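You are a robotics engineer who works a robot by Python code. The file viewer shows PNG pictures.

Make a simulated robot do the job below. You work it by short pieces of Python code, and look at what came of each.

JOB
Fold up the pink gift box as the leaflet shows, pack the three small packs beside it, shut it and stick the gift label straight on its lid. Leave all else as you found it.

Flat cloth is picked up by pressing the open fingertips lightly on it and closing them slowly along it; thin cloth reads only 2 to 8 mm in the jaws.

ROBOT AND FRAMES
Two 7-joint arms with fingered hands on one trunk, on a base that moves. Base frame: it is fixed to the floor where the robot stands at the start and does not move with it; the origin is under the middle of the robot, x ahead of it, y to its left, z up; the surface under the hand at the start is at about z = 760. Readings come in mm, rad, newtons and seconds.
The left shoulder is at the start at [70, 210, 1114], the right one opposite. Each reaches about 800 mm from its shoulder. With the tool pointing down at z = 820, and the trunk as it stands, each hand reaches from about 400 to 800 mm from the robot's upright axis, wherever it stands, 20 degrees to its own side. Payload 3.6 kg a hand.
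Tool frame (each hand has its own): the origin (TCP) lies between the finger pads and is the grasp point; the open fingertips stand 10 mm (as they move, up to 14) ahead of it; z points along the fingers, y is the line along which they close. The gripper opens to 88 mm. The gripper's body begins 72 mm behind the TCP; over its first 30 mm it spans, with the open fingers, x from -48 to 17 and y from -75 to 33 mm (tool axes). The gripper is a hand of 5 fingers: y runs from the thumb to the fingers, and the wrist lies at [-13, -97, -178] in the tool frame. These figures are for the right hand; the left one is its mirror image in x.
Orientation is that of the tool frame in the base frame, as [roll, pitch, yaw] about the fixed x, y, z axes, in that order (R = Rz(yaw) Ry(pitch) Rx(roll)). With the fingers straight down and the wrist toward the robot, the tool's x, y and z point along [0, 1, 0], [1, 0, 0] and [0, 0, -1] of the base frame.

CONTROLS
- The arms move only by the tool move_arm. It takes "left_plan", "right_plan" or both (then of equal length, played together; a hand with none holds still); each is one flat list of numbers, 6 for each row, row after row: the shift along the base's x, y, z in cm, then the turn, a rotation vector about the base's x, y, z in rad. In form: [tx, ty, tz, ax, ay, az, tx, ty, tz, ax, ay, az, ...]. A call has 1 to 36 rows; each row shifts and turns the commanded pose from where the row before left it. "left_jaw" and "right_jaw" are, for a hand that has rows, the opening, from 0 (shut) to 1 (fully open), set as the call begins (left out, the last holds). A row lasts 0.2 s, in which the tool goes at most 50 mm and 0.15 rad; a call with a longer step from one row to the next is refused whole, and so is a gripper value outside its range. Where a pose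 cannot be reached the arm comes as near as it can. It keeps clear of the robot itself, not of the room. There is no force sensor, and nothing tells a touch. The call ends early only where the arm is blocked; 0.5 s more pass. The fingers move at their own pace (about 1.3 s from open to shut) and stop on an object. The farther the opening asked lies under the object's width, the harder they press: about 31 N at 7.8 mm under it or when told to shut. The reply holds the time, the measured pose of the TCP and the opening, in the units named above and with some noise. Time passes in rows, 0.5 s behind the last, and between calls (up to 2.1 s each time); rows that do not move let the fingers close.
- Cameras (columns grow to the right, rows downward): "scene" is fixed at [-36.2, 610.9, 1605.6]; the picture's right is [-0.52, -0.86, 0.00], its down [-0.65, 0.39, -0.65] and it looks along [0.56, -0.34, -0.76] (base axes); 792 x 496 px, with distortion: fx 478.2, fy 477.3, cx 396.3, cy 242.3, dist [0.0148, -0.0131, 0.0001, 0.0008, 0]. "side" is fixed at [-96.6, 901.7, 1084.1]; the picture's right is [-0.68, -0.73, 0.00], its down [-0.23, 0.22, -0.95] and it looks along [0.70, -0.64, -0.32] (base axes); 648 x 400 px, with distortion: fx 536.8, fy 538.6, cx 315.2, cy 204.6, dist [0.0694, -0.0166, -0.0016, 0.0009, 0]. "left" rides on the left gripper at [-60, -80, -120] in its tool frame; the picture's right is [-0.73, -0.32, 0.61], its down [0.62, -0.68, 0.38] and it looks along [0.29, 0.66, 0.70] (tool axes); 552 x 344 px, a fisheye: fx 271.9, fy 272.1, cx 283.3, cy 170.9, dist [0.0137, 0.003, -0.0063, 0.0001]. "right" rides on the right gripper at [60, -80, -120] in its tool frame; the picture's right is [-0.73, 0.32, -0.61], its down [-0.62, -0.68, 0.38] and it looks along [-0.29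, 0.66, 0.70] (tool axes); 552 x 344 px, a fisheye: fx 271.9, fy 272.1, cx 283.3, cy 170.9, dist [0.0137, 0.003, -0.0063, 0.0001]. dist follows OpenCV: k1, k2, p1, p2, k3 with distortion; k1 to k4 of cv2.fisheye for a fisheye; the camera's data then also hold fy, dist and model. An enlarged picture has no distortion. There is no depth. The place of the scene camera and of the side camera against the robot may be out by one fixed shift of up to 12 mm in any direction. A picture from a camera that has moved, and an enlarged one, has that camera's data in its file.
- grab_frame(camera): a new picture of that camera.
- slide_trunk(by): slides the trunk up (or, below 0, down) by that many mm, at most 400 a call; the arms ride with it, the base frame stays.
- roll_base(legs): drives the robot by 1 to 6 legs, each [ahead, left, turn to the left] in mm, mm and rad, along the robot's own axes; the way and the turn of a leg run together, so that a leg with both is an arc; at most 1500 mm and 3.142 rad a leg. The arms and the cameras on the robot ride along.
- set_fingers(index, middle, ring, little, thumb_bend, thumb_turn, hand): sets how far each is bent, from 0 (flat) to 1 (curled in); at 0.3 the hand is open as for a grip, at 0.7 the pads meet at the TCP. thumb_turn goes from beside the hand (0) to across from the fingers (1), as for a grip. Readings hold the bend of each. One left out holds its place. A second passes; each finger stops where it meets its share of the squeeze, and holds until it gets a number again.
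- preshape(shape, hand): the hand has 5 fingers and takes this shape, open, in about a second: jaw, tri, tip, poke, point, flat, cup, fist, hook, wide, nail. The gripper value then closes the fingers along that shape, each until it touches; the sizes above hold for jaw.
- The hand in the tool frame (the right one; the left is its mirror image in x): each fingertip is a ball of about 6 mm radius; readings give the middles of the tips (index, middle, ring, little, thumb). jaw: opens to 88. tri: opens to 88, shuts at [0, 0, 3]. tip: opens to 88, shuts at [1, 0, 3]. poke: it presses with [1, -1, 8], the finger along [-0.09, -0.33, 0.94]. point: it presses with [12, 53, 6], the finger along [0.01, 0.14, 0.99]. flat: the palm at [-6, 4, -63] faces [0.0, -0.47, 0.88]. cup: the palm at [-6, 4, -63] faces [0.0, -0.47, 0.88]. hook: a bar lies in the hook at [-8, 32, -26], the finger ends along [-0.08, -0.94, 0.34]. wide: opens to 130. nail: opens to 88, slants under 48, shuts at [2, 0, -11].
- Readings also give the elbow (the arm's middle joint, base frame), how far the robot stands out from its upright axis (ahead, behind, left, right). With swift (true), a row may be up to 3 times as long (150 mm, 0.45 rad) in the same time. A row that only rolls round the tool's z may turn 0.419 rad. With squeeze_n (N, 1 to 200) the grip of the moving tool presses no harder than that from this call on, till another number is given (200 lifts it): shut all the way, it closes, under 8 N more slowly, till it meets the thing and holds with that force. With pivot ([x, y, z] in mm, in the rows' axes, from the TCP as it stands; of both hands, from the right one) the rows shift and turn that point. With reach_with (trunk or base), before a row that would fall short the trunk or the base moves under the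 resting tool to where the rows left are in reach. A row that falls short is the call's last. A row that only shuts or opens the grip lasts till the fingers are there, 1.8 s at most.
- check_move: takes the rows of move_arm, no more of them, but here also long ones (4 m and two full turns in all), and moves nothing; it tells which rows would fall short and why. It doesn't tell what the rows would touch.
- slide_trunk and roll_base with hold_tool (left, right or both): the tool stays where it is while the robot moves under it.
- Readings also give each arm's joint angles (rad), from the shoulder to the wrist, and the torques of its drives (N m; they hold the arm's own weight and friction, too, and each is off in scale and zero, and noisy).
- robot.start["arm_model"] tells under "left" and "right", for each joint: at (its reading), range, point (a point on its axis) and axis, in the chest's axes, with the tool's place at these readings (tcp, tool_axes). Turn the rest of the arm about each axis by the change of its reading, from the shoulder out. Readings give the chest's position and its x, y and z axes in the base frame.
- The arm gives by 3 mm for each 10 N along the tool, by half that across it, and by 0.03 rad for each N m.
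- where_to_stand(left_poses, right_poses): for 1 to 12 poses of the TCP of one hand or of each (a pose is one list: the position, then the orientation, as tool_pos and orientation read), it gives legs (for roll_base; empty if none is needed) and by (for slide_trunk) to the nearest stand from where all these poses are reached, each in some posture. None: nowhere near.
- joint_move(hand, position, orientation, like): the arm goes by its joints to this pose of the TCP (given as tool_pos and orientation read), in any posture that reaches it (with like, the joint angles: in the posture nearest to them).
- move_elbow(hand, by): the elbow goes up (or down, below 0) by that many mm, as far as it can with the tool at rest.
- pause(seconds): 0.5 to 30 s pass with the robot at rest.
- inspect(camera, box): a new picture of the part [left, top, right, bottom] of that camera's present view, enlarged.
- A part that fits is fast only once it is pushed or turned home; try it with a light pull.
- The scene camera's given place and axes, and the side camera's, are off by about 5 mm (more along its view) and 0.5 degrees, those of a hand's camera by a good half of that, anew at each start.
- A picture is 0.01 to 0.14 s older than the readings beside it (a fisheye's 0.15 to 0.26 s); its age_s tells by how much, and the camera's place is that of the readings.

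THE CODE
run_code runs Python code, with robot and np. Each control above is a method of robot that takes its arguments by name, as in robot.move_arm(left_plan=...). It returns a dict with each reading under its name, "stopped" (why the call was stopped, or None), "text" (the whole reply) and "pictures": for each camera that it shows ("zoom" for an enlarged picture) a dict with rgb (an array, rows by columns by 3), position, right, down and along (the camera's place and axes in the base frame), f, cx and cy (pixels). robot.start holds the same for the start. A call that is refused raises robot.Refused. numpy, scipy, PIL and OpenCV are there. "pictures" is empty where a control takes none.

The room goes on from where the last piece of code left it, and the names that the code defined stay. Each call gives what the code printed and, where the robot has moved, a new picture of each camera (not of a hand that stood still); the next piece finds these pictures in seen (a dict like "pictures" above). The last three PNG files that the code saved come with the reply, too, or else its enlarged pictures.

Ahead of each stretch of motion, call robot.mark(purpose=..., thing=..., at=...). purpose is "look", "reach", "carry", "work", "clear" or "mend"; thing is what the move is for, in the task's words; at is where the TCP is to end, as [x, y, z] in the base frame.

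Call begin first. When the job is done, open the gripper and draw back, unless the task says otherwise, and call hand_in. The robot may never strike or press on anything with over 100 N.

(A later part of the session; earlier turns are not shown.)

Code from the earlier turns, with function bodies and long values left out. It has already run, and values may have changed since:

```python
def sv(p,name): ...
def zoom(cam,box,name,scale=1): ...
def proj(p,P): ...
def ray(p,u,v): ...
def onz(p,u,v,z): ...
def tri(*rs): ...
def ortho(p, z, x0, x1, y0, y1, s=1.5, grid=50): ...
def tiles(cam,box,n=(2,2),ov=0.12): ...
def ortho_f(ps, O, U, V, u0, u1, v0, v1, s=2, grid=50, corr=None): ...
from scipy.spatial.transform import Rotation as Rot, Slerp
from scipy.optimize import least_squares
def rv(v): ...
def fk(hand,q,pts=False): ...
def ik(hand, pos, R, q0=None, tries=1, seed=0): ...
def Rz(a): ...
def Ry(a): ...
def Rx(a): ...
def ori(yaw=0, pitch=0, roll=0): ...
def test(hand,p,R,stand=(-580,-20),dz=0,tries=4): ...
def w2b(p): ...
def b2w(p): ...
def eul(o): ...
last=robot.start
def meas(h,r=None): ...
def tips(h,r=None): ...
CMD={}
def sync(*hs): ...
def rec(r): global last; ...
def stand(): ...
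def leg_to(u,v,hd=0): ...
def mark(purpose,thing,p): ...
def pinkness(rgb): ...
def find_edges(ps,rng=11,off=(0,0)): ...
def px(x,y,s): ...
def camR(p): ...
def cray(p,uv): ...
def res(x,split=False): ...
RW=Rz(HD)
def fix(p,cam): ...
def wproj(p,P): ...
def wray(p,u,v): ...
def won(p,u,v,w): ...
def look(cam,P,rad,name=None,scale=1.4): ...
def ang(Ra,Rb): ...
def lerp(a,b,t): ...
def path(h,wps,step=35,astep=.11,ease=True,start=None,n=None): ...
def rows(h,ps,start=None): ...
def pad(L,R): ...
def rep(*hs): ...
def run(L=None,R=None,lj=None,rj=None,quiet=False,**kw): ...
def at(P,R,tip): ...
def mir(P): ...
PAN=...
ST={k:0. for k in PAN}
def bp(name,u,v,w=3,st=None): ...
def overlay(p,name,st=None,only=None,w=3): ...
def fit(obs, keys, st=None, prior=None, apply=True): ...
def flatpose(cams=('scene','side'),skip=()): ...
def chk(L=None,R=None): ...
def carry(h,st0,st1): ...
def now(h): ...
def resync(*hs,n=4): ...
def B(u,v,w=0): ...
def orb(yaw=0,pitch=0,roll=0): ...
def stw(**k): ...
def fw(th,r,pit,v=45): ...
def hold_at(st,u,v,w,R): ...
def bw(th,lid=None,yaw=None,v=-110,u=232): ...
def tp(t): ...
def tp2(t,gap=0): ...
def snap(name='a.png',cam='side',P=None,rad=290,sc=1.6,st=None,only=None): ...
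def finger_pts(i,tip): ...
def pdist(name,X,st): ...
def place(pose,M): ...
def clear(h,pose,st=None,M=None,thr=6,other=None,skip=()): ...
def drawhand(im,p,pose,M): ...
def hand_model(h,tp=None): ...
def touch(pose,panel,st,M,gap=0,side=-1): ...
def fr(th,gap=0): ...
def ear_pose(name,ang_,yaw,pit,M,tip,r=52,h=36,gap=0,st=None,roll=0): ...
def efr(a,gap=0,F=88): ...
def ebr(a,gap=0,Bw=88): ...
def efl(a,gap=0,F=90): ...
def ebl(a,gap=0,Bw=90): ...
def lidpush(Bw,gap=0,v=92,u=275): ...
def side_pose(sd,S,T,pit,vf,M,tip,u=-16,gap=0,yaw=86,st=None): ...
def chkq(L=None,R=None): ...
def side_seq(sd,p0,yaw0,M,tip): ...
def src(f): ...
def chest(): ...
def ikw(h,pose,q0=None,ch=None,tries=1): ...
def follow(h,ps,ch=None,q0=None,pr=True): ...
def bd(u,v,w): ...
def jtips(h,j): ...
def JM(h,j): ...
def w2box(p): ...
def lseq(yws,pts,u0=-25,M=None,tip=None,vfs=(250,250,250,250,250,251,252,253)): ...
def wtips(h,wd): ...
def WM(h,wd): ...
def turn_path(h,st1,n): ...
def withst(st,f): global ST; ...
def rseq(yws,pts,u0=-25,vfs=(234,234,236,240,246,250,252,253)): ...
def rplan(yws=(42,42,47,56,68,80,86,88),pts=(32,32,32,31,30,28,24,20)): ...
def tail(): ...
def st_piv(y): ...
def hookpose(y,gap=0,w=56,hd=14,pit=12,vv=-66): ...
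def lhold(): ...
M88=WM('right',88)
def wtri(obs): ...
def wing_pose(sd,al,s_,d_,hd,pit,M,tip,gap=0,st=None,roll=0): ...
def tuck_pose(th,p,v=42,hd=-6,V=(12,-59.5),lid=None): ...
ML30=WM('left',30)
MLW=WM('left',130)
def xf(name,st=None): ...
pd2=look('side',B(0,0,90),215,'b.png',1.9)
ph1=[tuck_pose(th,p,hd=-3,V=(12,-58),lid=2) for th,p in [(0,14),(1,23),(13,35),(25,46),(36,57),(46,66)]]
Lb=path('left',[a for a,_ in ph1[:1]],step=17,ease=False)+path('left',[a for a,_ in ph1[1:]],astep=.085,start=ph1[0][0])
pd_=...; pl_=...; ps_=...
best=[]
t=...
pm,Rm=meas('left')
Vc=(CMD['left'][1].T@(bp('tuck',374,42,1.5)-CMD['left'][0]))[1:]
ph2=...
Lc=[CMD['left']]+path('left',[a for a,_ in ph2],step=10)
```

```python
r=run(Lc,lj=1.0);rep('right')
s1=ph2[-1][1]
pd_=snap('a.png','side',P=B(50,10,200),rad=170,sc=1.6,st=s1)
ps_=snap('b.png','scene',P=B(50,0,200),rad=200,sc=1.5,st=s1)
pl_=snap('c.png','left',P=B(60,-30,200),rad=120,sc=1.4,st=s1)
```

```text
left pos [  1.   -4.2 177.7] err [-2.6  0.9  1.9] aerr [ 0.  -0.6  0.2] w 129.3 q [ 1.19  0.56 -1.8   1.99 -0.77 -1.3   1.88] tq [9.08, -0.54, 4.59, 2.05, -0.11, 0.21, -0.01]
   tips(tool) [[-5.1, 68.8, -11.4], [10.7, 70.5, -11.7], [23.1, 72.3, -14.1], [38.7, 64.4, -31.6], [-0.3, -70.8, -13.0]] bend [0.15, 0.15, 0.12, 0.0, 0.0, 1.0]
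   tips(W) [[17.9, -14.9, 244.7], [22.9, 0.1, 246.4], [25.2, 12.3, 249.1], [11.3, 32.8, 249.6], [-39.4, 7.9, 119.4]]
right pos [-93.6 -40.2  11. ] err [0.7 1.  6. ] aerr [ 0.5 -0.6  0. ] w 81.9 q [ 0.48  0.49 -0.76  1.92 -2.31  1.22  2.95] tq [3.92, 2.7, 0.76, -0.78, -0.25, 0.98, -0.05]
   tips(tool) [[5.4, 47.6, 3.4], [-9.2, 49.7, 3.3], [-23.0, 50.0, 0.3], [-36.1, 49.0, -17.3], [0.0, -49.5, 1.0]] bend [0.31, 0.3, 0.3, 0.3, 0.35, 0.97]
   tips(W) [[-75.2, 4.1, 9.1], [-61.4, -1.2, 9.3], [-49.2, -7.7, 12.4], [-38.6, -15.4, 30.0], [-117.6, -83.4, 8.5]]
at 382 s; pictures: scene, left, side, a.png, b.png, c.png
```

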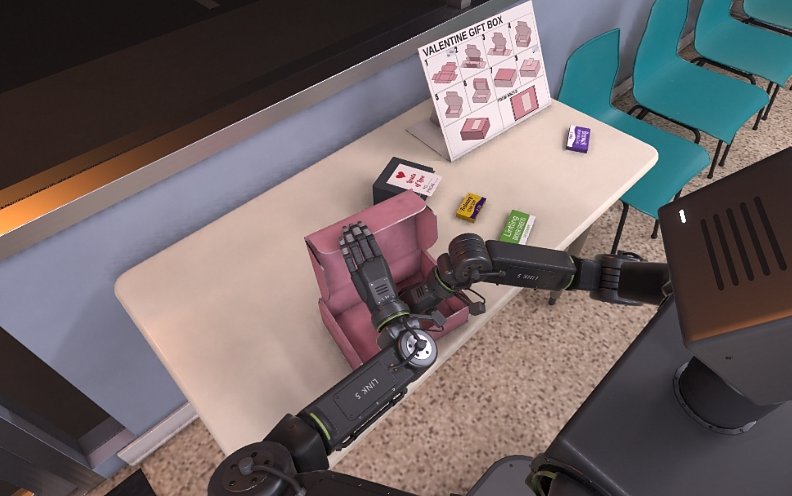

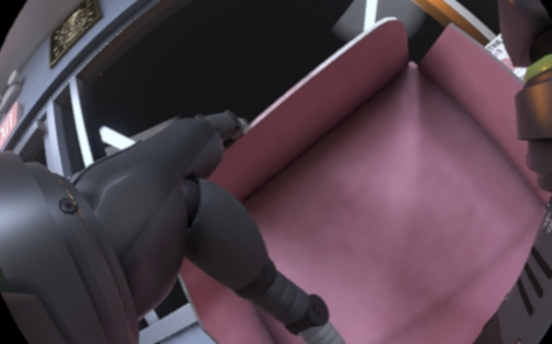

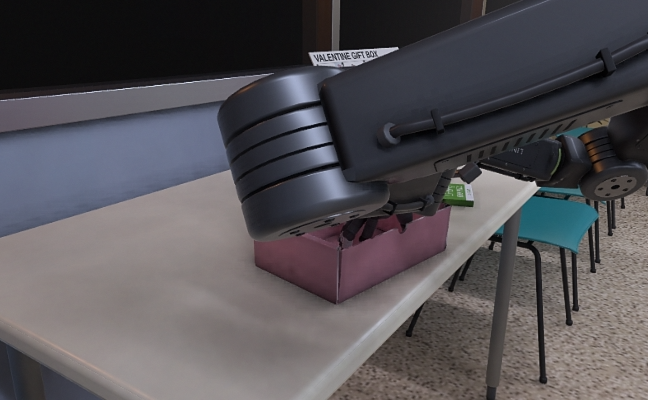

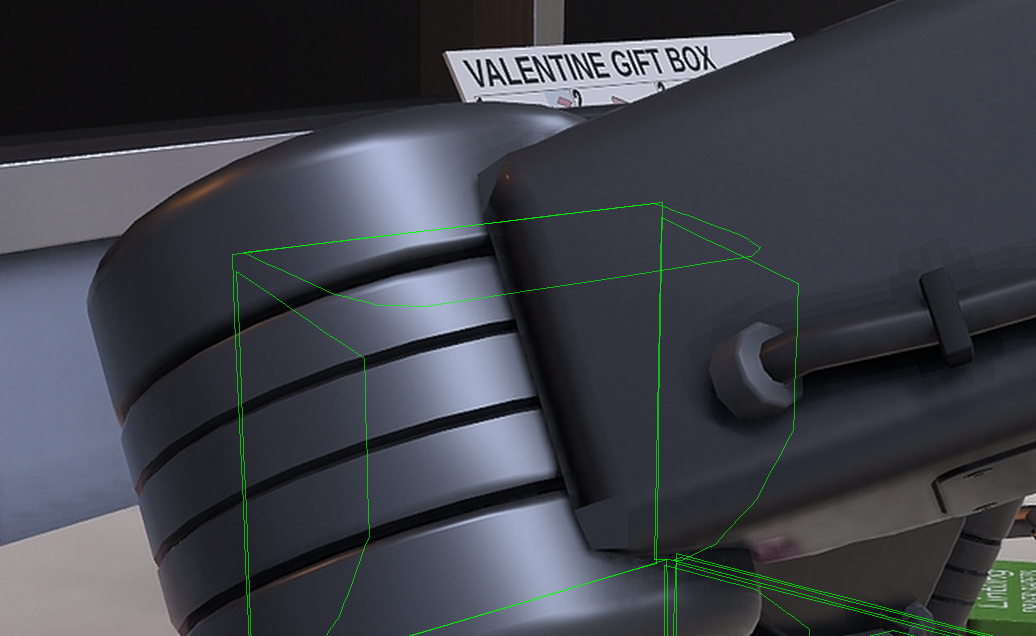

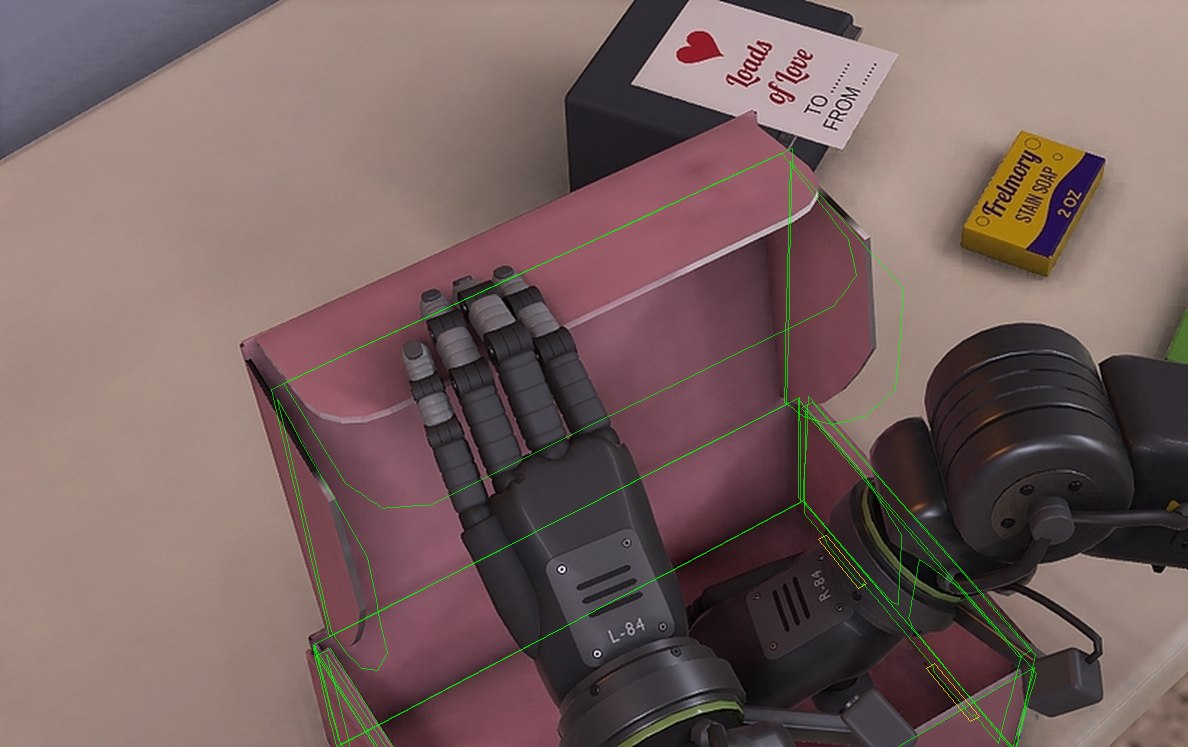

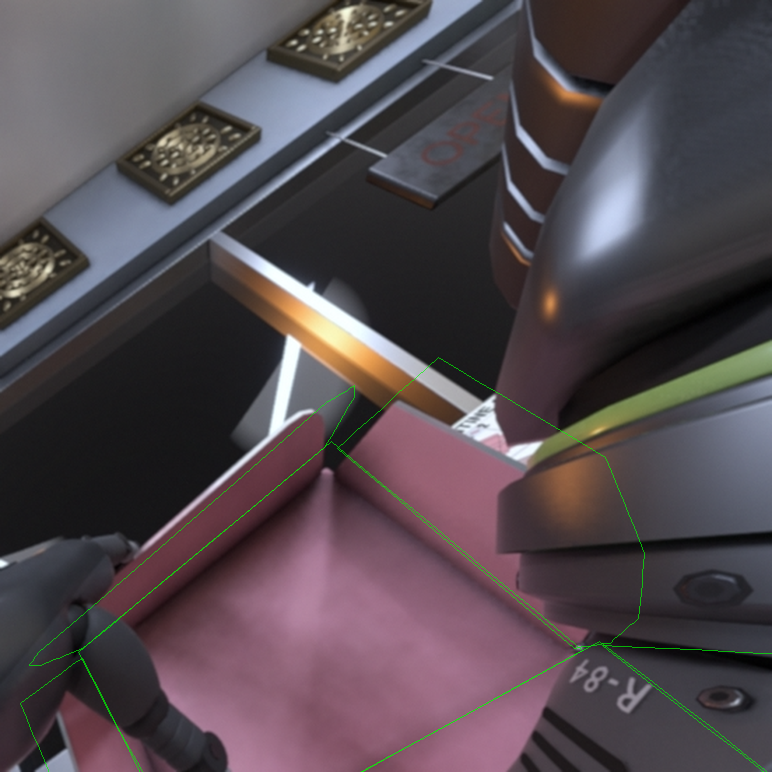

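```python
fit([(ps_,(243,342),'lid',(307.5,112.5,0)),(ps_,(752,113),'lid',(307.5,-112.5,0)),(ps_,(871,238),'wR',(277,-176,1.5)),(ps_,(330,500),'wL',(277,176,1.5))],['lid','wR','wL'])
def fit_line(p,qs,panel,P,key,rng):
    best=[]
    for th in rng:
        s=stw(**{key:th});e=0
        for q in qs:
            o,d=wray(p,*q);a=bp(panel,*P,s);t=Rz(ST['yaw'])@np.array([0,1.,0]);n=np.cross(d,t);e+=abs((a-o)@n/np.linalg.norm(n))
        best.append((e/len(qs),th))
    ST[key]=min(best)[1];print(key,min(best))
fit_line(ps_,[(570,327),(790,218),(370,417)],'tuck',(374,0,1.5),'tuck',np.arange(60,120,.5))
overlay(ps_,'a.png')
pm,Rm=meas('left');print('edge in tool (meas)',(Rm.T@(bp('tuck',374,42,1.5)-pm)).round(1))
```

```text
{'lid': -7.5, 'wR': 82.5, 'wL': 89.7} res [2.1 1.6 0.7 1.3]
tuck (np.float64(0.5471594784695127), np.float64(88.5))
edge in tool (meas) [ 10.9  55.1 -34.4]
at 382 s; pictures: a.png
```

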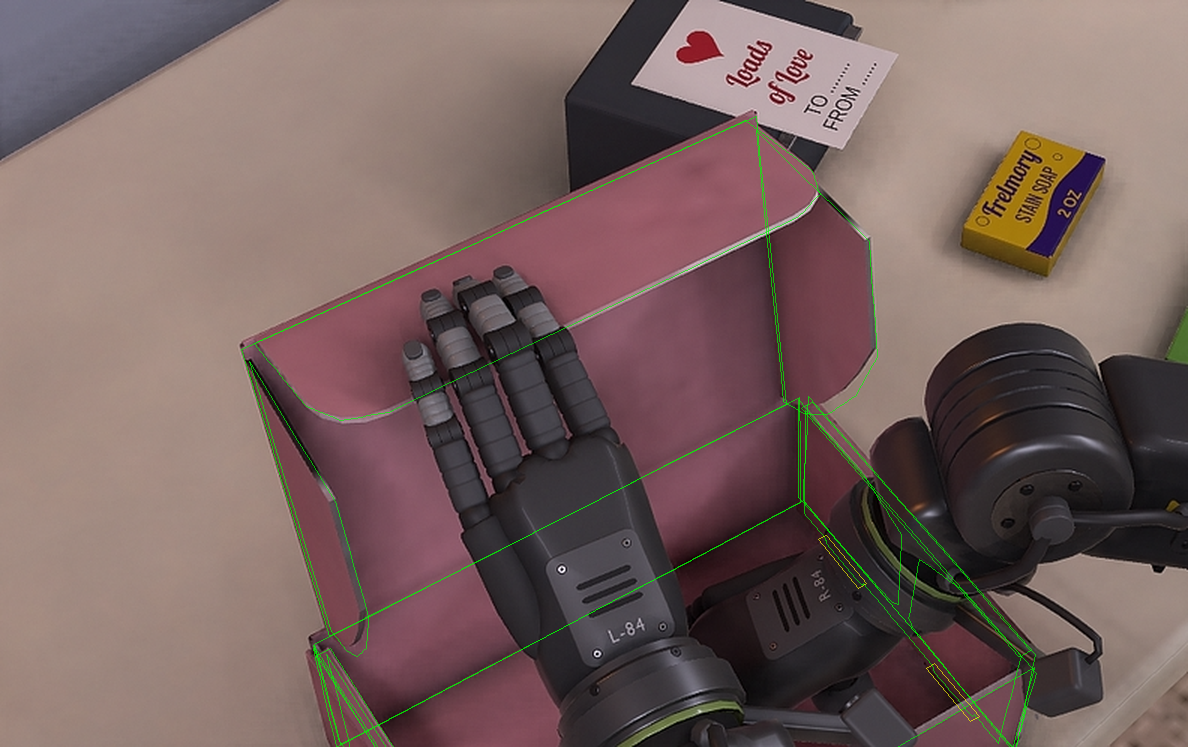

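```python
pL,RL=CMD['left']
Ld=[(pL+bd(2,1,-6),RL),(pL+bd(4,2,-13),RL),(pL+bd(5,3,-19),RL)]
print(clear('left',Ld[-1],stw(tuck=104),MLW,other=(meas('right'),M88),thr=3),chkq(Ld))
r=run(Ld)
ps_=snap('b.png','scene',P=B(50,0,200),rad=200,sc=1.5,st=stw(tuck=104))
```

```text
tuck:index2:-7 tuck:index1:-7 tuck:little2:-7 every row is in reach
left pos [  7.2  -3.8 160.5] err [-1.9 -0.7  3.7] aerr [ 0.2 -0.6  0. ] w 129.6 q [ 1.07  0.56 -1.71  1.94 -0.85 -1.23  1.86] tq [8.79, 1.67, 4.85, 1.82, 0.1, -0.24, 0.05]
   tips(tool) [[-5.5, 70.9, -13.0], [8.5, 73.0, -12.7], [23.1, 72.3, -14.1], [38.1, 66.1, -32.5], [-0.3, -70.8, -13.0]] bend [0.12, 0.14, 0.12, 0.0, 0.0, 1.0]
   tips(W) [[23.4, -15.1, 230.1], [28.6, -2.0, 232.0], [31.4, 12.4, 232.0], [17.4, 32.4, 234.4], [-33.0, 8.6, 102.2]]
at 384 s; pictures: scene, left, side, b.png
```

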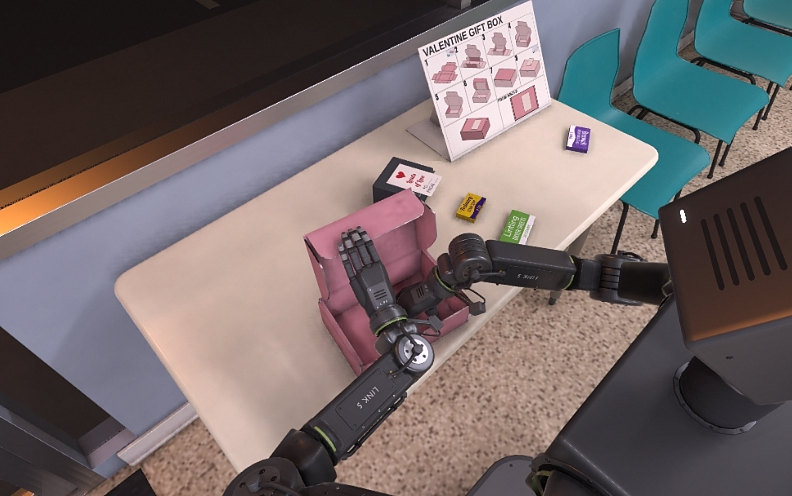

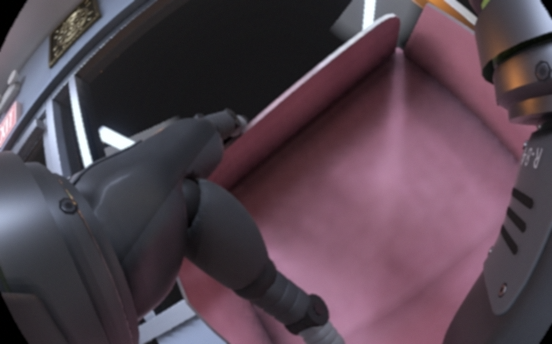

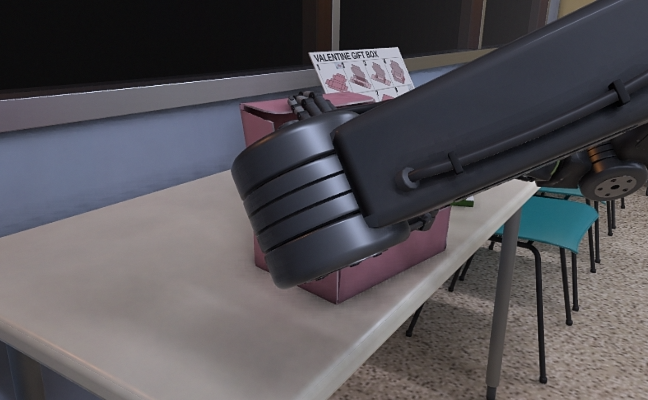

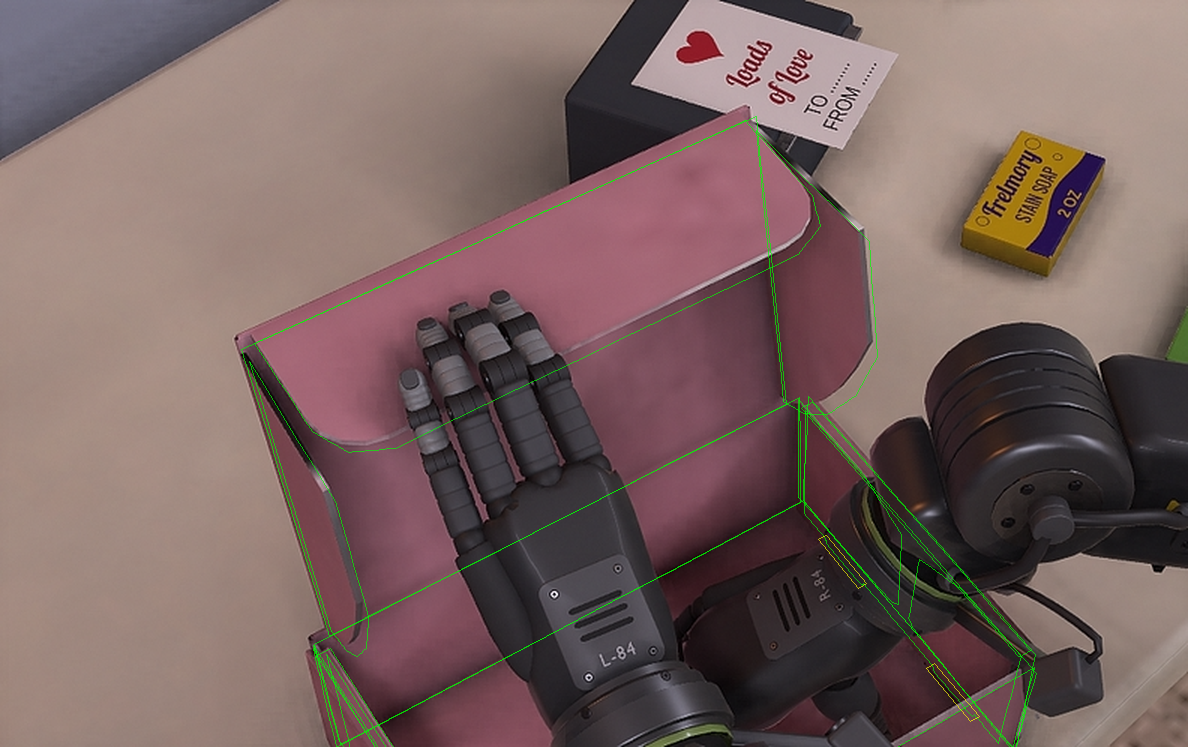

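```python
fit([(ps_,(236,337),'lid',(307.5,112.5,0)),(ps_,(747,106),'lid',(307.5,-112.5,0))],['lid'])
fit_line(ps_,[(565,352),(785,243),(365,443)],'tuck',(374,0,1.5),'tuck',np.arange(60,120,.5))
zY=look('scene',[50,-382,10],70,'a.png',1.0)
zG=look('scene',[-70,-405,10],80,'b.png',1.0)
zP=look('scene',[10,-790,10],80,'c.png',1.0)
```

```text
{'lid': -8.5} res [0.7 0.3]
tuck (np.float64(0.5440357093005942), np.float64(100.5))
at 384 s; pictures: a.png, b.png, c.png
```

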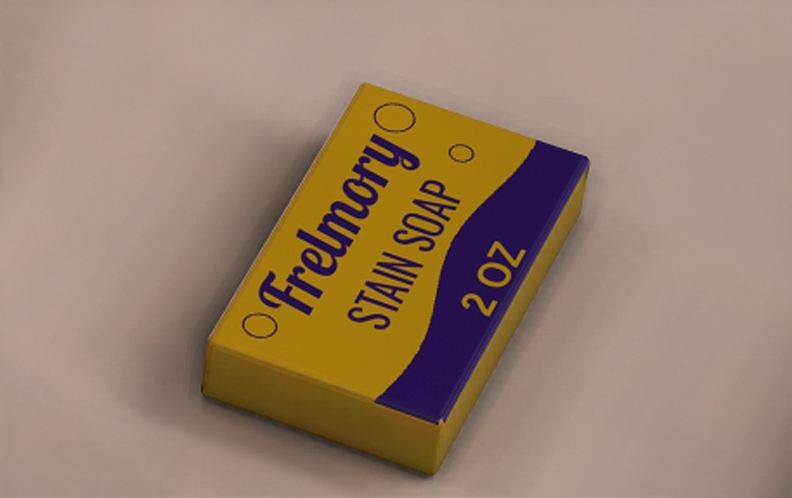

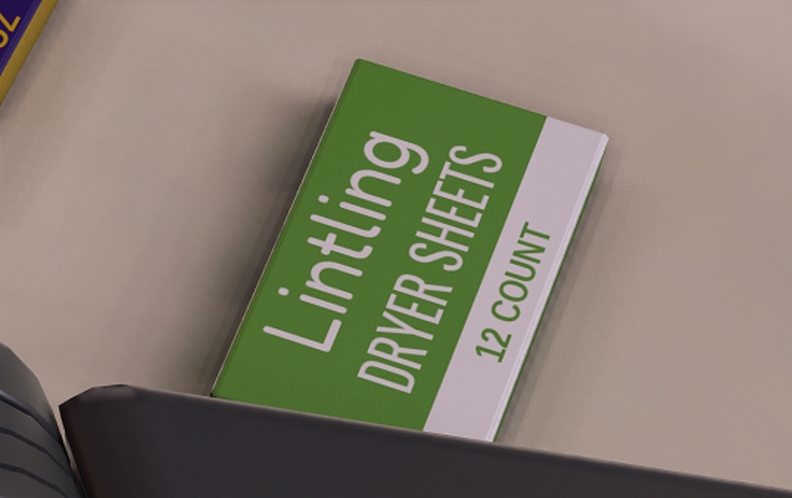

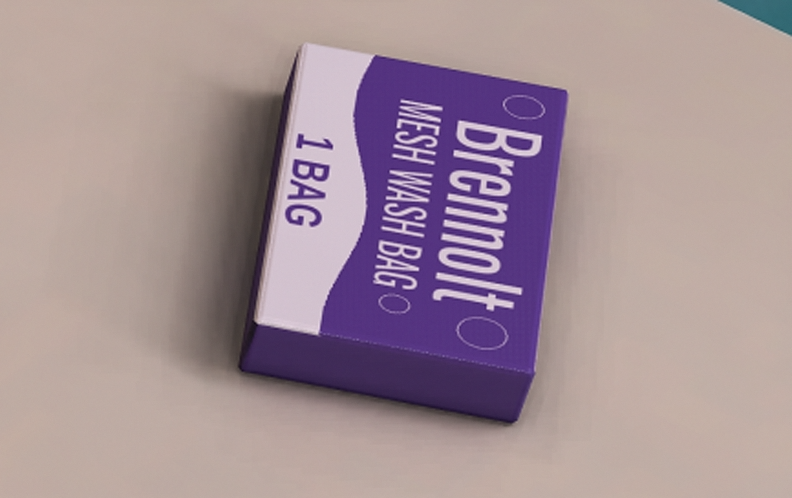

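```python
def fit_pack(obs,x0):
    # obs: (pic,px,(sx,sy,sz)); x=(u,v,yaw,L,W,H)
    def f(x):
        o=[]
        for p,q,s in obs:
            oo,d=wray(p,*q);P=np.array([x[0],x[1],0])+Rz(x[2])@np.array([s[0]*x[3]/2,s[1]*x[4]/2,s[2]*x[5]]);o+=list(np.cross(P-oo,d))
        return np.r_[o,(x-np.array(x0))*.01]
    r=least_squares(f,np.array(x0,float));print(r.x.round(1),np.linalg.norm(r.fun[:3*len(obs)].reshape(-1,3),axis=1).round(1));return r.x
# x axis = long side, pointing away from the camera
PY=fit_pack([(zY,(361,82),(1,1,1)),(zY,(591,156),(1,-1,1)),(zY,(442,423),(-1,-1,1)),(zY,(205,342),(-1,1,1)),(zY,(201,396),(-1,1,0)),(zY,(433,477),(-1,-1,0))],[50,-382,-70,80,50,20])
PP=fit_pack([(zP,(302,42),(1,1,1)),(zP,(569,91),(1,-1,1)),(zP,(534,374),(-1,-1,1)),(zP,(253,322),(-1,1,1)),(zP,(238,370),(-1,1,0)),(zP,(517,424),(-1,-1,0))],[10,-790,-60,90,70,25])
PG=fit_pack([(zG,(358,58),(1,1,1)),(zG,(609,135),(1,-1,1)),(zG,(211,397),(-1,1,1)),(pd2,(933,367),(-1,1,1)),(pd2,(1046,374),(-1,-1,1)),(pd2,(1046,397),(-1,-1,0))],[-70,-405,-70,95,60,20])
```

```text
[  48.6 -380.2  -70.7   79.6   47.5   14.8] [0.2 0.2 0.2 0.3 0.2 0.1]
[  16.7 -803.   -62.3   99.9   55.7   12.6] [0.1 0.1 0.2 0.2 0.  0.2]
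[ -75.  -401.6  -68.8  108.4   57.5   14.2] [0.5 0.  1.5 1.  1.  2.4]
at 384 s; pictures: none, as the robot has not moved
```

```python
pL,RL=CMD['left']
PARK=(np.array([-215,300,190.]),ori(-25,32))
La=path('left',[(pL+bd(-6,4,48),RL),(pL+bd(-45,20,72),orb(-8,60)),(np.array([-130,130,235.]),ori(-22,46)),PARK],step=40)
for p in La[:7]: print(w2box(p[0]).round(0),clear('left',p,stw(tuck=58,lid=-4),MLW,other=(meas('right'),M88),thr=8))
def grasp_pose(P,w=9.5,dx=0): 
    R=ori(P[2]+90,0);return (np.array([P[0],P[1],w])+R@np.array([dx,0,0]),R)
GG=grasp_pose(PG,dx=8);print(GG[0].round(1),PG[2]+90)
pR,RR=CMD['right']
Ra=path('right',[(pR+[0,0,70],RR),(B(-46,-60,106),orb(70,5)),(B(-62,-170,112),orb(58,6)),(GG[0]+[-15,50,85],ori(30,2)),(GG[0]+[0,0,45],GG[1]),GG],step=40)
print([clear('right',p,stw(tuck=58,lid=-4),M88,thr=10,skip=('base','table')) for p in Ra])
print(len(La),chkq(La));print(len(Ra),chkq(None,Ra))
for e,m,q in sorted(ikw('right',(GG[0]+[-15,50,85],ori(30,2)),tries=8),key=lambda a:(round(a[0]/2),-a[1]))[:4]: print(round(e),round(m,2),q.round(2).tolist())
```

```text
[ 58.  35. 176.] tuck:middle3:-5 tuck:ring3:-4 tuck:index3:-3
[ 45.  41. 210.] tuck:index2:-1 tuck:index3:-0 tuck:little3:2
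[ 13.  55. 229.] 
[-19.  78. 231.] 
[-51. 101. 232.] 
[-83. 124. 234.] 
[-112.  150.  231.] 
[ -77.9 -394.2    9.5] 21.20895615410653
['', '', '', '', '', '', '', '', '', '', '', '', '', '']
12 left hand would fall short: row 5, 6, 7, 8, 9, 10, 11, 12 (row 5: joint 4 at its end (1 is at the shoulder); short by 15.0 mm and 0.017 rad; the last 
14 right hand would fall short: row 3, 4 (row 3: joint 6, 7 at its end (1 is at the shoulder); short by 13.0 mm and 0.017 rad; another posture of the arm
0 0.32 [-0.57, 2.15, -0.1, 2.02, -0.91, 0.05, 2.68]
0 0.18 [2.06, -0.09, 2.39, 2.02, -1.21, -1.19, -2.5]
0 0.17 [2.07, -0.07, 2.4, 2.02, -1.21, -1.17, -2.51]
0 0.05 [-0.01, 0.99, 0.1, 2.02, -1.95, 1.22, 2.95]
at 384 s; pictures: scene, side
```

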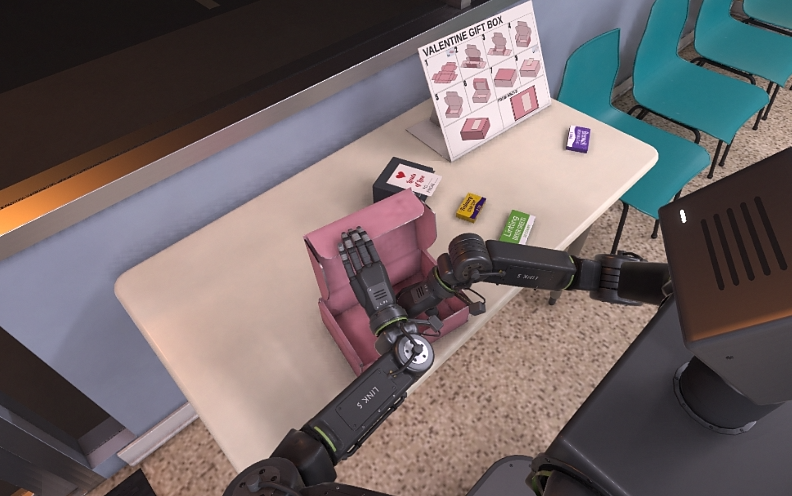

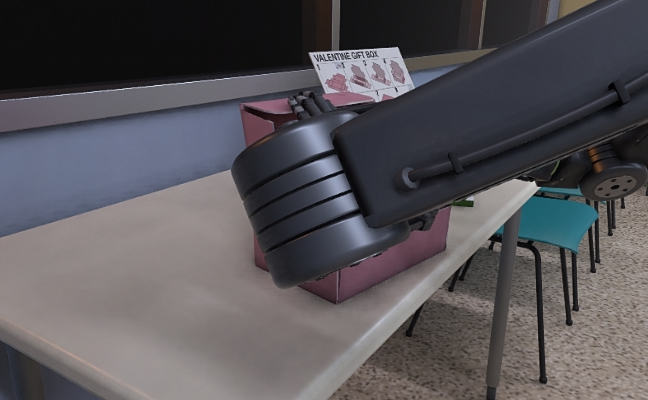

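```python
PARK=(np.array([-25,245,195.]),ori(-12,28))
La=path('left',[(pL+bd(-6,4,48),RL),(pL+bd(-38,25,66),orb(-6,60)),(np.array([-45,130,228.]),ori(-14,44)),PARK],step=36)
print([clear('left',p,stw(tuck=58,lid=-4),MLW,other=(meas('right'),M88),thr=10) for p in La])
print(len(La),chkq(La))
Ra=path('right',[(B(-34,-24,70),orb(73,2)),(B(-48,-62,104),orb(73,8)),(B(-56,-150,114),orb(68,17)),(B(-60,-215,125),orb(62,22))],step=36)
print(len(Ra),chkq(None,Ra))
qe=follow('right',Ra,pr=False)[-1][2];print(qe.round(2))
tgt=(GG[0]+[-5,15,95],ori(24,4))
c,Rc_=chest()
for seed in ([0.9,0.9,-1.2,2.0,1.3,-0.6,0.1],[0.4,0.9,-0.5,2.0,1.2,-1.0,-0.1],[1.3,0.9,-1.6,2.0,1.3,-0.3,0.1]):
    e,m,q=ikw('right',tgt,seed)[0];print(round(e),round(m,2),q.round(2).tolist())
    for f in (.2,.4,.5,.6,.8):
        p,R=fk('right',qe+(q-qe)*f);P=(Rc_@p+c,Rc_@R);X=place(P,M88)
        print('    ',P[0].round(0),'lowest',(X[:,2]-M88[0][:,3]).min().round(0),clear('right',P,stw(tuck=58,lid=-4),M88,thr=30,skip=('table',)))
```

```text
['tuck:middle3:-3 tuck:ring3:-3 tuck:index3:-2', 'tuck:index2:-5 tuck:little3:-3 tuck:index3:-1', 'tuck:middle3:9', '', '', '', '', '', '', '']
10 every row is in reach
9 every row is in reach
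[-0.25  0.78  0.26  2.33 -1.75  1.09  2.64]
0 0.55 [0.91, 1.56, -1.18, 1.96, 1.46, -0.61, -0.0]
     [-146. -140.  213.] lowest 169.0 
     [-100. -134.  271.] lowest 218.0 
     [ -63. -154.  272.] lowest 219.0 
     [ -28. -188.  252.] lowest 203.0 
     [  -8. -289.  174.] lowest 139.0 
0 0.33 [-0.08, 1.1, 0.14, 1.96, 1.25, -1.09, -0.14]
     [-118. -200.  226.] lowest 179.0 
     [ -57. -260.  294.] lowest 209.0 
     [ -26. -307.  294.] lowest 210.0 
     [  -4. -351.  268.] lowest 213.0 
     [  -9. -397.  174.] lowest 139.0 
0 0.55 [1.32, 1.56, -1.59, 1.96, 1.46, -0.61, -0.0]
     [-148. -125.  218.] lowest 174.0 
     [-106. -109.  275.] lowest 224.0 
     [ -68. -127.  276.] lowest 225.0 
     [ -30. -163.  256.] lowest 207.0 tuck:index3:20 tuck:middle3:27 tuck:index2:27 wR:thumb3:27
     [  -5. -279.  178.] lowest 144.0
at 384 s; pictures: scene, side
```

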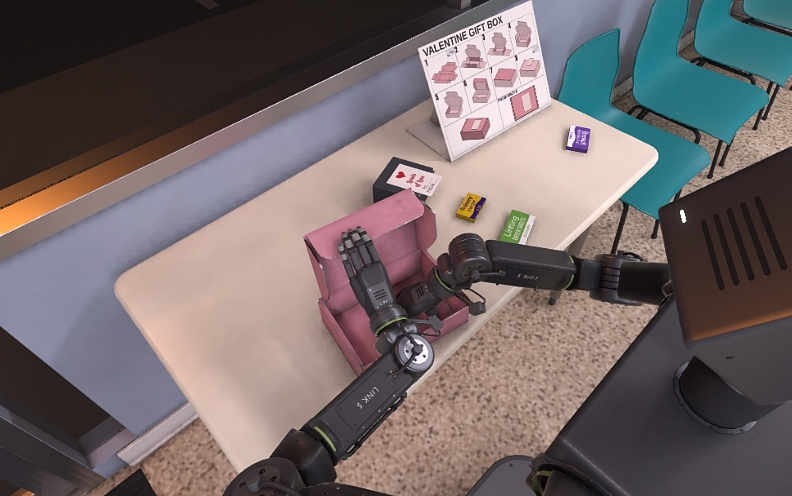

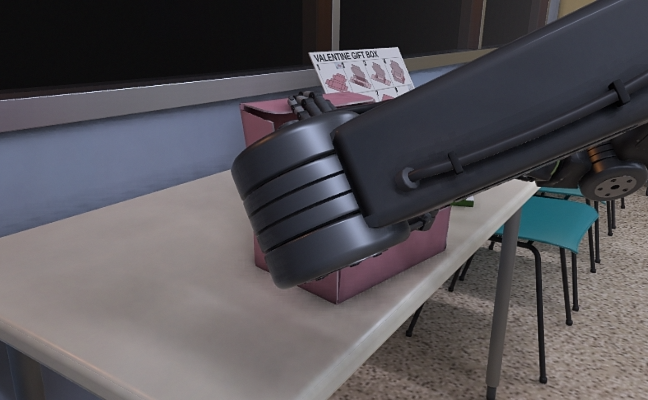

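```python
Ra=path('right',[(B(-34,-24,70),orb(73,2)),(B(-48,-62,104),orb(73,8)),(B(-54,-150,114),orb(67,18)),(np.array([-125,-250,122.]),ori(42,30)),(np.array([-105,-320,125.]),ori(30,40))],step=38)
k=5
Ra2=[CMD['right']]*k+Ra
La2,Ra2=pad(La,Ra2)
print([clear('right',b,stw(tuck=58,lid=-4),M88,thr=8,skip=('base','table'),other=(a,MLW)) for a,b in zip(La2,Ra2)])
t=chkq(La2,Ra2);print(len(Ra2),t)
if 'every' in t:
    mark('clear','pink gift box',PARK[0])
    r=run(La2,Ra2,lj=88/130)
    ST.update(tuck=58,lid=-4)
    ps_=snap('a.png','scene',P=B(30,0,140),rad=280,sc=1.6)
    pr_=look('right',[-40,-400,10],150,'b.png',1.4)
    pl_=snap('c.png','left',P=B(50,0,170),rad=190,sc=1.4)
```

```text
['', '', '', '', '', '', '', '', '', '', '', '', '', '', '', '', '']
17 every row is in reach
left pos [-23.  245.2 196.8] err [2.  0.2 1.8] aerr [ 0.2 -0.1 -0.1] w 88.6 q [ 1.37  1.37 -1.54  2.27  0.41 -0.74  1.22] tq [7.02, 1.58, 6.3, 1.37, -0.45, 0.27, 0.03]
   tips(tool) [[-5.3, 48.6, 2.2], [9.4, 49.9, 2.7], [23.1, 50.2, 0.2], [36.0, 46.4, -15.9], [-0.3, -49.7, 1.1]] bend [0.3, 0.3, 0.3, 0.31, 0.34, 0.99]
   tips(W) [[18.9, 230.8, 217.7], [23.3, 244.9, 217.9], [25.3, 258.4, 220.3], [17.3, 273.3, 232.8], [-65.4, 254.0, 172.5]]
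right pos [-107.5 -320.8  127.2] err [-2.5 -0.8  2.2] aerr [-0.1  0.   0.1] w 87.2 q [-0.49  0.76  0.46  2.15 -1.51  0.61  2.38] tq [2.23, 7.34, 4.46, 2.67, 0.41, -0.5, 0.07]
   tips(tool) [[5.4, 45.6, 2.8], [-8.7, 50.0, 3.2], [-22.8, 51.1, -0.1], [-36.7, 46.6, -14.7], [0.0, -49.5, 1.0]] bend [0.32, 0.3, 0.3, 0.32, 0.3, 0.97]
   tips(W) [[-78.4, -297.6, 154.3], [-68.2, -308.0, 156.9], [-62.2, -320.8, 160.1], [-66.4, -339.3, 168.4], [-139.8, -339.5, 94.7]]
at 388 s; pictures: scene, right, left, side, a.png, b.png, c.png
```

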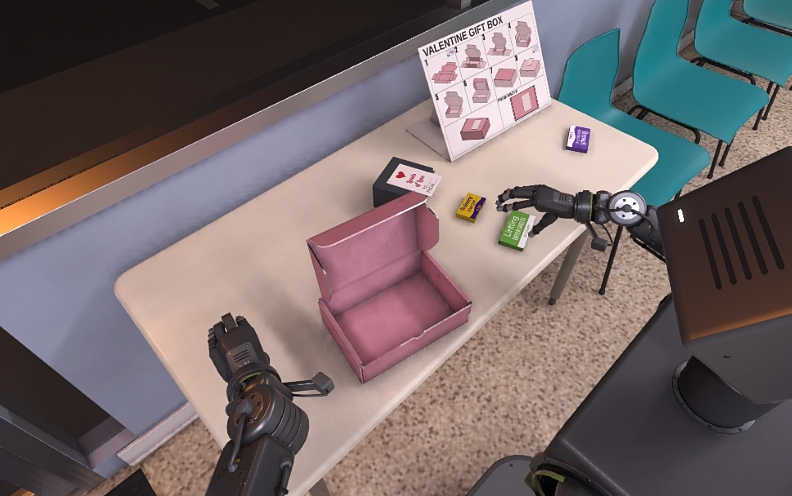

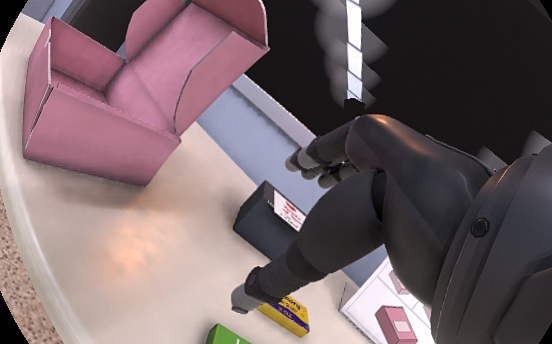

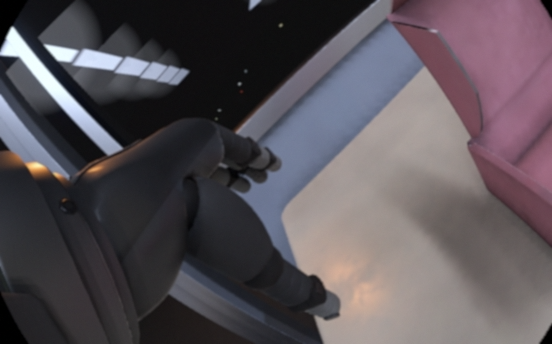

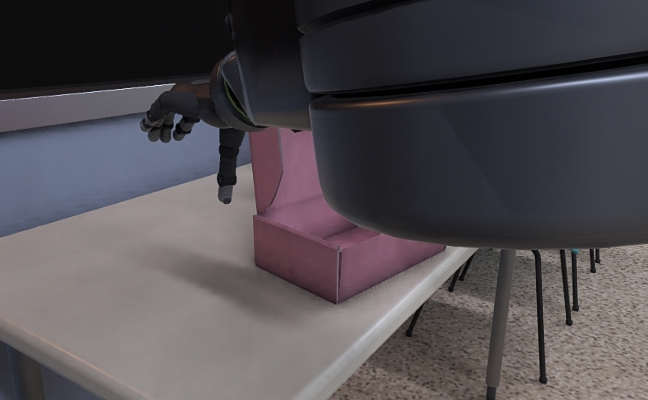

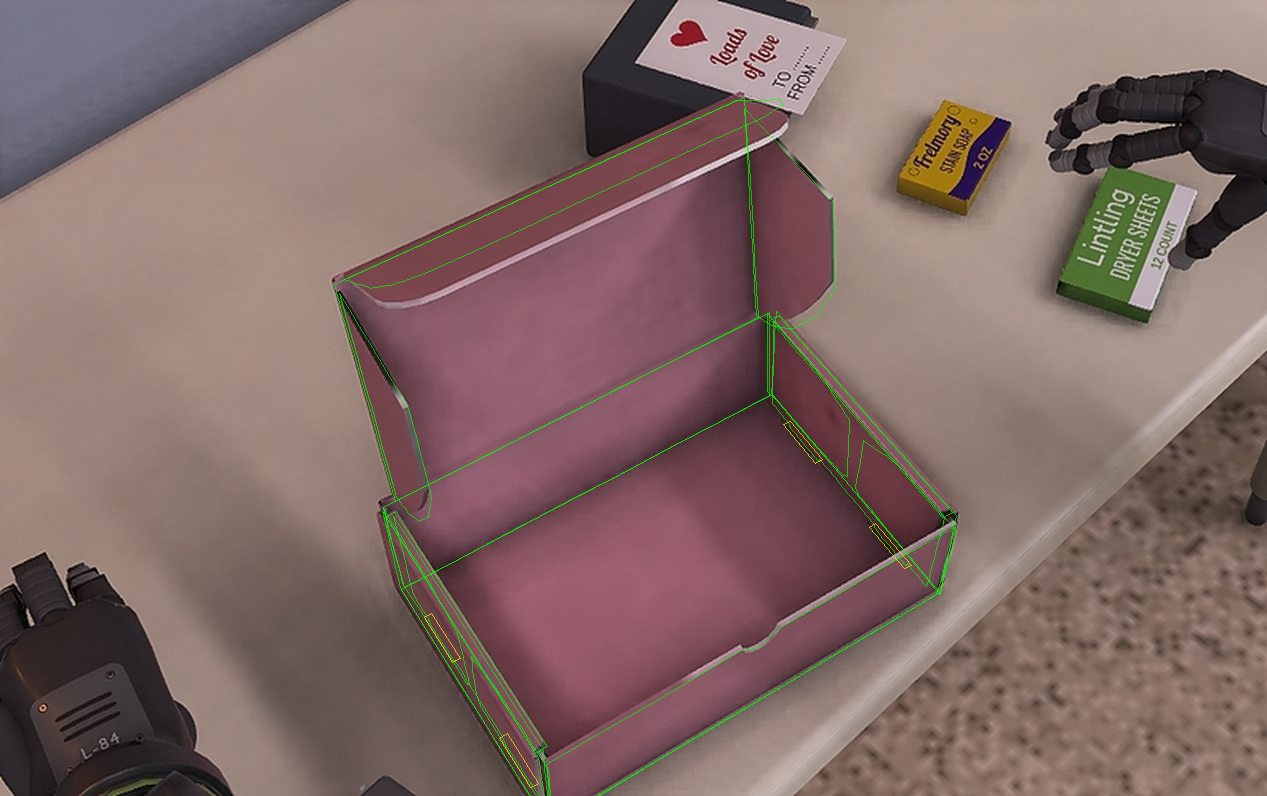

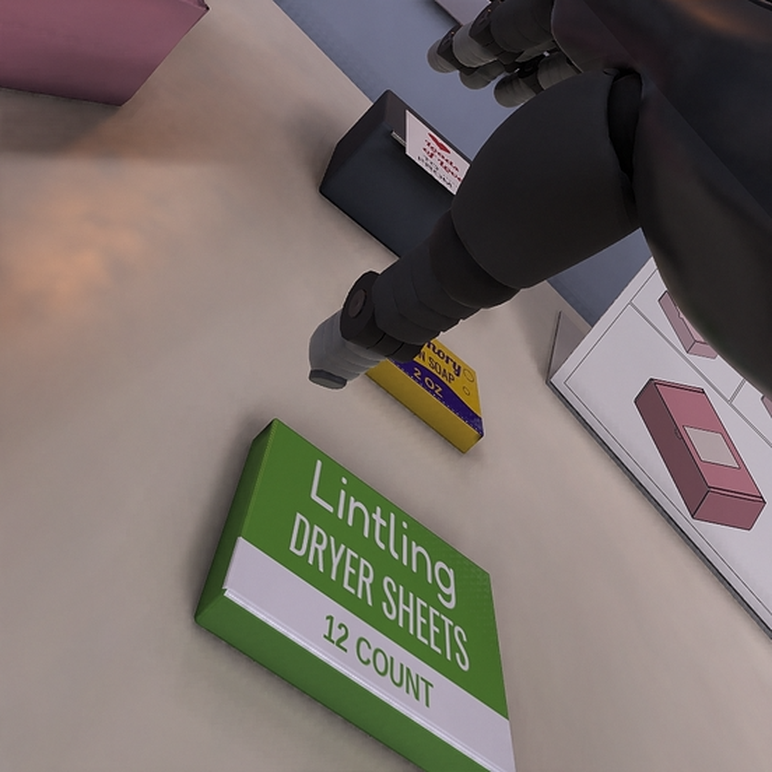

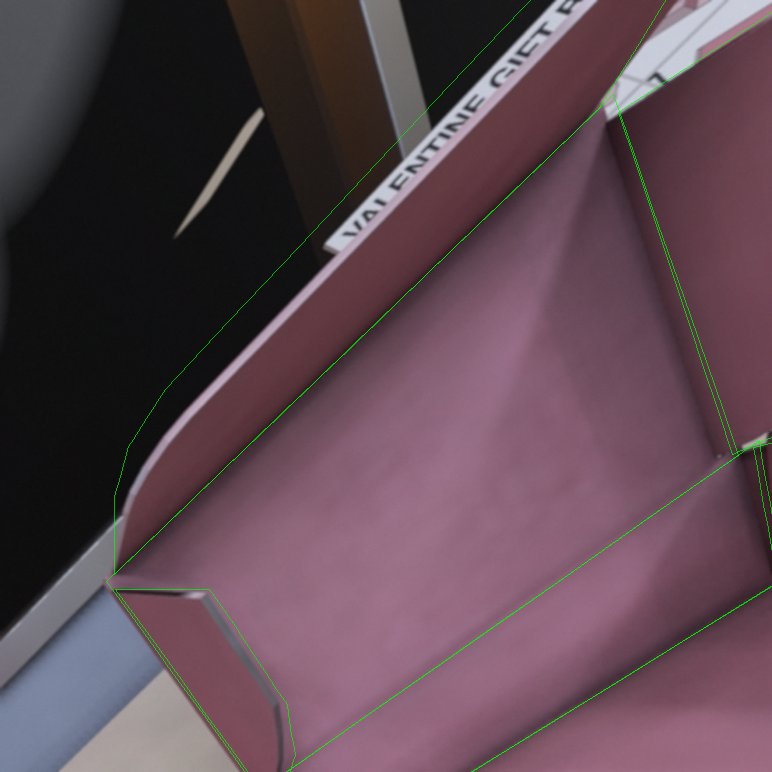

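```python
fit_line(ps_,[(450,290),(600,212),(750,147)],'tuck',(374,0,1.5),'tuck',np.arange(50,100,.5))
zG=look('scene',[-75,-402,10],80,'a.png',1.0)
PG=fit_pack([(ps_,(1116,166),(1,1,1)),(ps_,(1197,191),(1,-1,1)),(ps_,(1152,311),(-1,-1,1)),(ps_,(1059,282),(-1,1,1)),(ps_,(1057,294),(-1,1,0)),(ps_,(1149,323),(-1,-1,0)),(pr_,(275,419),(-1,1,1)),(pr_,(489,573),(1,1,1)),(pr_,(224,592),(-1,-1,1)),(pr_,(195,620),(-1,-1,0))],PG)
PY=fit_pack([(zY,(361,82),(1,1,1)),(zY,(591,156),(1,-1,1)),(zY,(442,423),(-1,-1,1)),(zY,(205,342),(-1,1,1)),(zY,(201,396),(-1,1,0)),(zY,(433,477),(-1,-1,0)),(pr_,(484,435),(1,-1,1)),(pr_,(466,453),(1,-1,0))],PY)
GG=grasp_pose(PG,dx=7)
qe=np.array(last['right_joint angles']);c,Rc_=chest()
for pit,hh in [(4,85),(18,95)]:
  tgt=(GG[0]+[-5,10,hh],ori(23,pit))
  for seed in ([0.4,0.9,-0.5,2.0,1.2,-1.0,-0.1],[0.7,1.3,-0.9,2.0,1.4,-0.7,0.0]):
    e,m,q=ikw('right',tgt,seed)[0];print(pit,round(e),round(m,2),q.round(2).tolist())
    o=[]
    for f in (.2,.4,.6,.8):
        p,R=fk('right',qe+(q-qe)*f);P=(Rc_@p+c,Rc_@R);X=place(P,M88)
        o.append(f"{P[0].round(0)} low {(X[:,2]-M88[0][:,3]).min():.0f} {clear('right',P,ST,M88,thr=40,skip=('table',))}")
    print('    ',o)
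```

```text
tuck (np.float64(1.104735961575481), np.float64(67.5))
[ -75.4 -402.6  -69.1  108.6   56.4   13.3] [2.6 0.9 0.5 1.6 0.5 1.3 0.4 1.6 0.3 0.6]
[  49.  -380.4  -70.2   80.3   47.1   14.9] [0.7 1.  0.1 0.4 0.2 0.1 1.1 1.7]
4 0 0.34 [-0.1, 1.09, 0.16, 1.94, 1.24, -1.07, -0.15]
     ['[ -64. -335.  209.] low 158 ', '[ -27. -390.  236.] low 174 ', '[  -8. -434.  198.] low 152 ', '[ -26. -431.  133.] low 103 ']
4 0 0.57 [0.65, 1.56, -0.94, 1.94, 1.45, -0.59, -0.0]
     ['[ -66. -256.  201.] low 152 ', '[ -26. -245.  227.] low 177 ', '[   3. -272.  197.] low 152 ', '[ -12. -329.  138.] low 108 ']
18 0 0.41 [-0.22, 0.85, 0.4, 1.99, 1.25, -1.0, -0.36]
     ['[ -71. -347.  211.] low 159 ', '[ -44. -413.  239.] low 168 ', '[ -32. -461.  202.] low 154 ', '[ -44. -450.  138.] low 103 ']
18 0 0.52 [0.63, 1.67, -1.07, 1.99, 1.58, -0.18, -0.14]
     ['[ -83. -236.  191.] low 142 ', '[ -60. -210.  216.] low 166 ', '[ -35. -233.  195.] low 149 ', '[ -35. -301.  147.] low 110 ']
at 388 s; pictures: a.png
```

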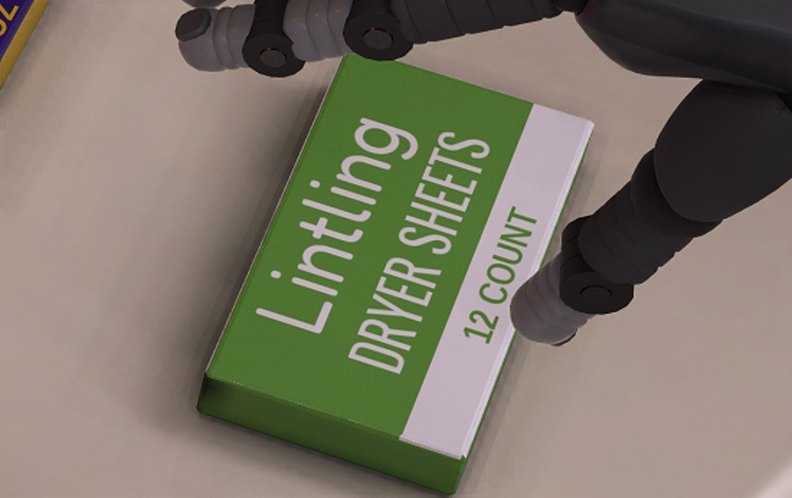

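```python
def pose_b(p): return [float(x) for x in w2b(p[0])],[float(x) for x in Rot.from_matrix(RW@p[1]).as_euler('xyz')]
tgt=(GG[0]+[-3,5,70],ori(22,3))
e,m,q=ikw('right',tgt,[0.1,1.2,-0.15,1.94,1.3,-0.95,-0.1])[0];print(e,m,q.round(2))
for f in (.2,.4,.6,.8):
    p,R=fk('right',qe+(q-qe)*f);P=(Rc_@p+c,Rc_@R);print(P[0].round(0),clear('right',P,ST,M88,thr=60,skip=('table',)))
pb_,ob_=pose_b(tgt);print(np.abs(eul(ob_)-RW@tgt[1]).max())
mark('reach','green pack',GG[0])
r=rec(robot.joint_move(hand='right',position=pb_,orientation=ob_,like=[float(x) for x in q]))
resync('right',n=2);rep('right')
pr_=look('right',[-60,-400,8],110,'b.png',1.4)
```

```text
0.00045749045820106705 0.5217475302441079 [-0.11  1.25  0.02  1.91  1.29 -0.89 -0.09]
[ -68. -322.  198.] 
[ -28. -363.  221.] 
[  -5. -404.  185.] 
[ -22. -414.  121.] 
4.440892098500626e-16
right pos [ -80.8 -392.1   77.8] err [-0.4 -1.4 -1.3] aerr [-0.1  0.1 -0.1] w 87.2 q [-0.15  1.26  0.04  1.91  1.3  -0.87 -0.09] tq [5.97, 10.56, 5.76, 0.54, 0.16, 0.53, 0.0]
   tips(tool) [[5.4, 45.6, 2.8], [-8.7, 50.0, 3.2], [-22.8, 51.1, -0.1], [-36.7, 46.6, -14.7], [0.0, -49.5, 1.0]] bend [0.32, 0.3, 0.3, 0.32, 0.3, 0.97]
   tips(W) [[-40.5, -370.0, 77.5], [-31.1, -381.4, 77.3], [-24.9, -394.1, 80.7], [-24.6, -408.9, 95.1], [-126.5, -410.6, 74.2]]
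at 391 s; pictures: scene, right, side, b.png
```

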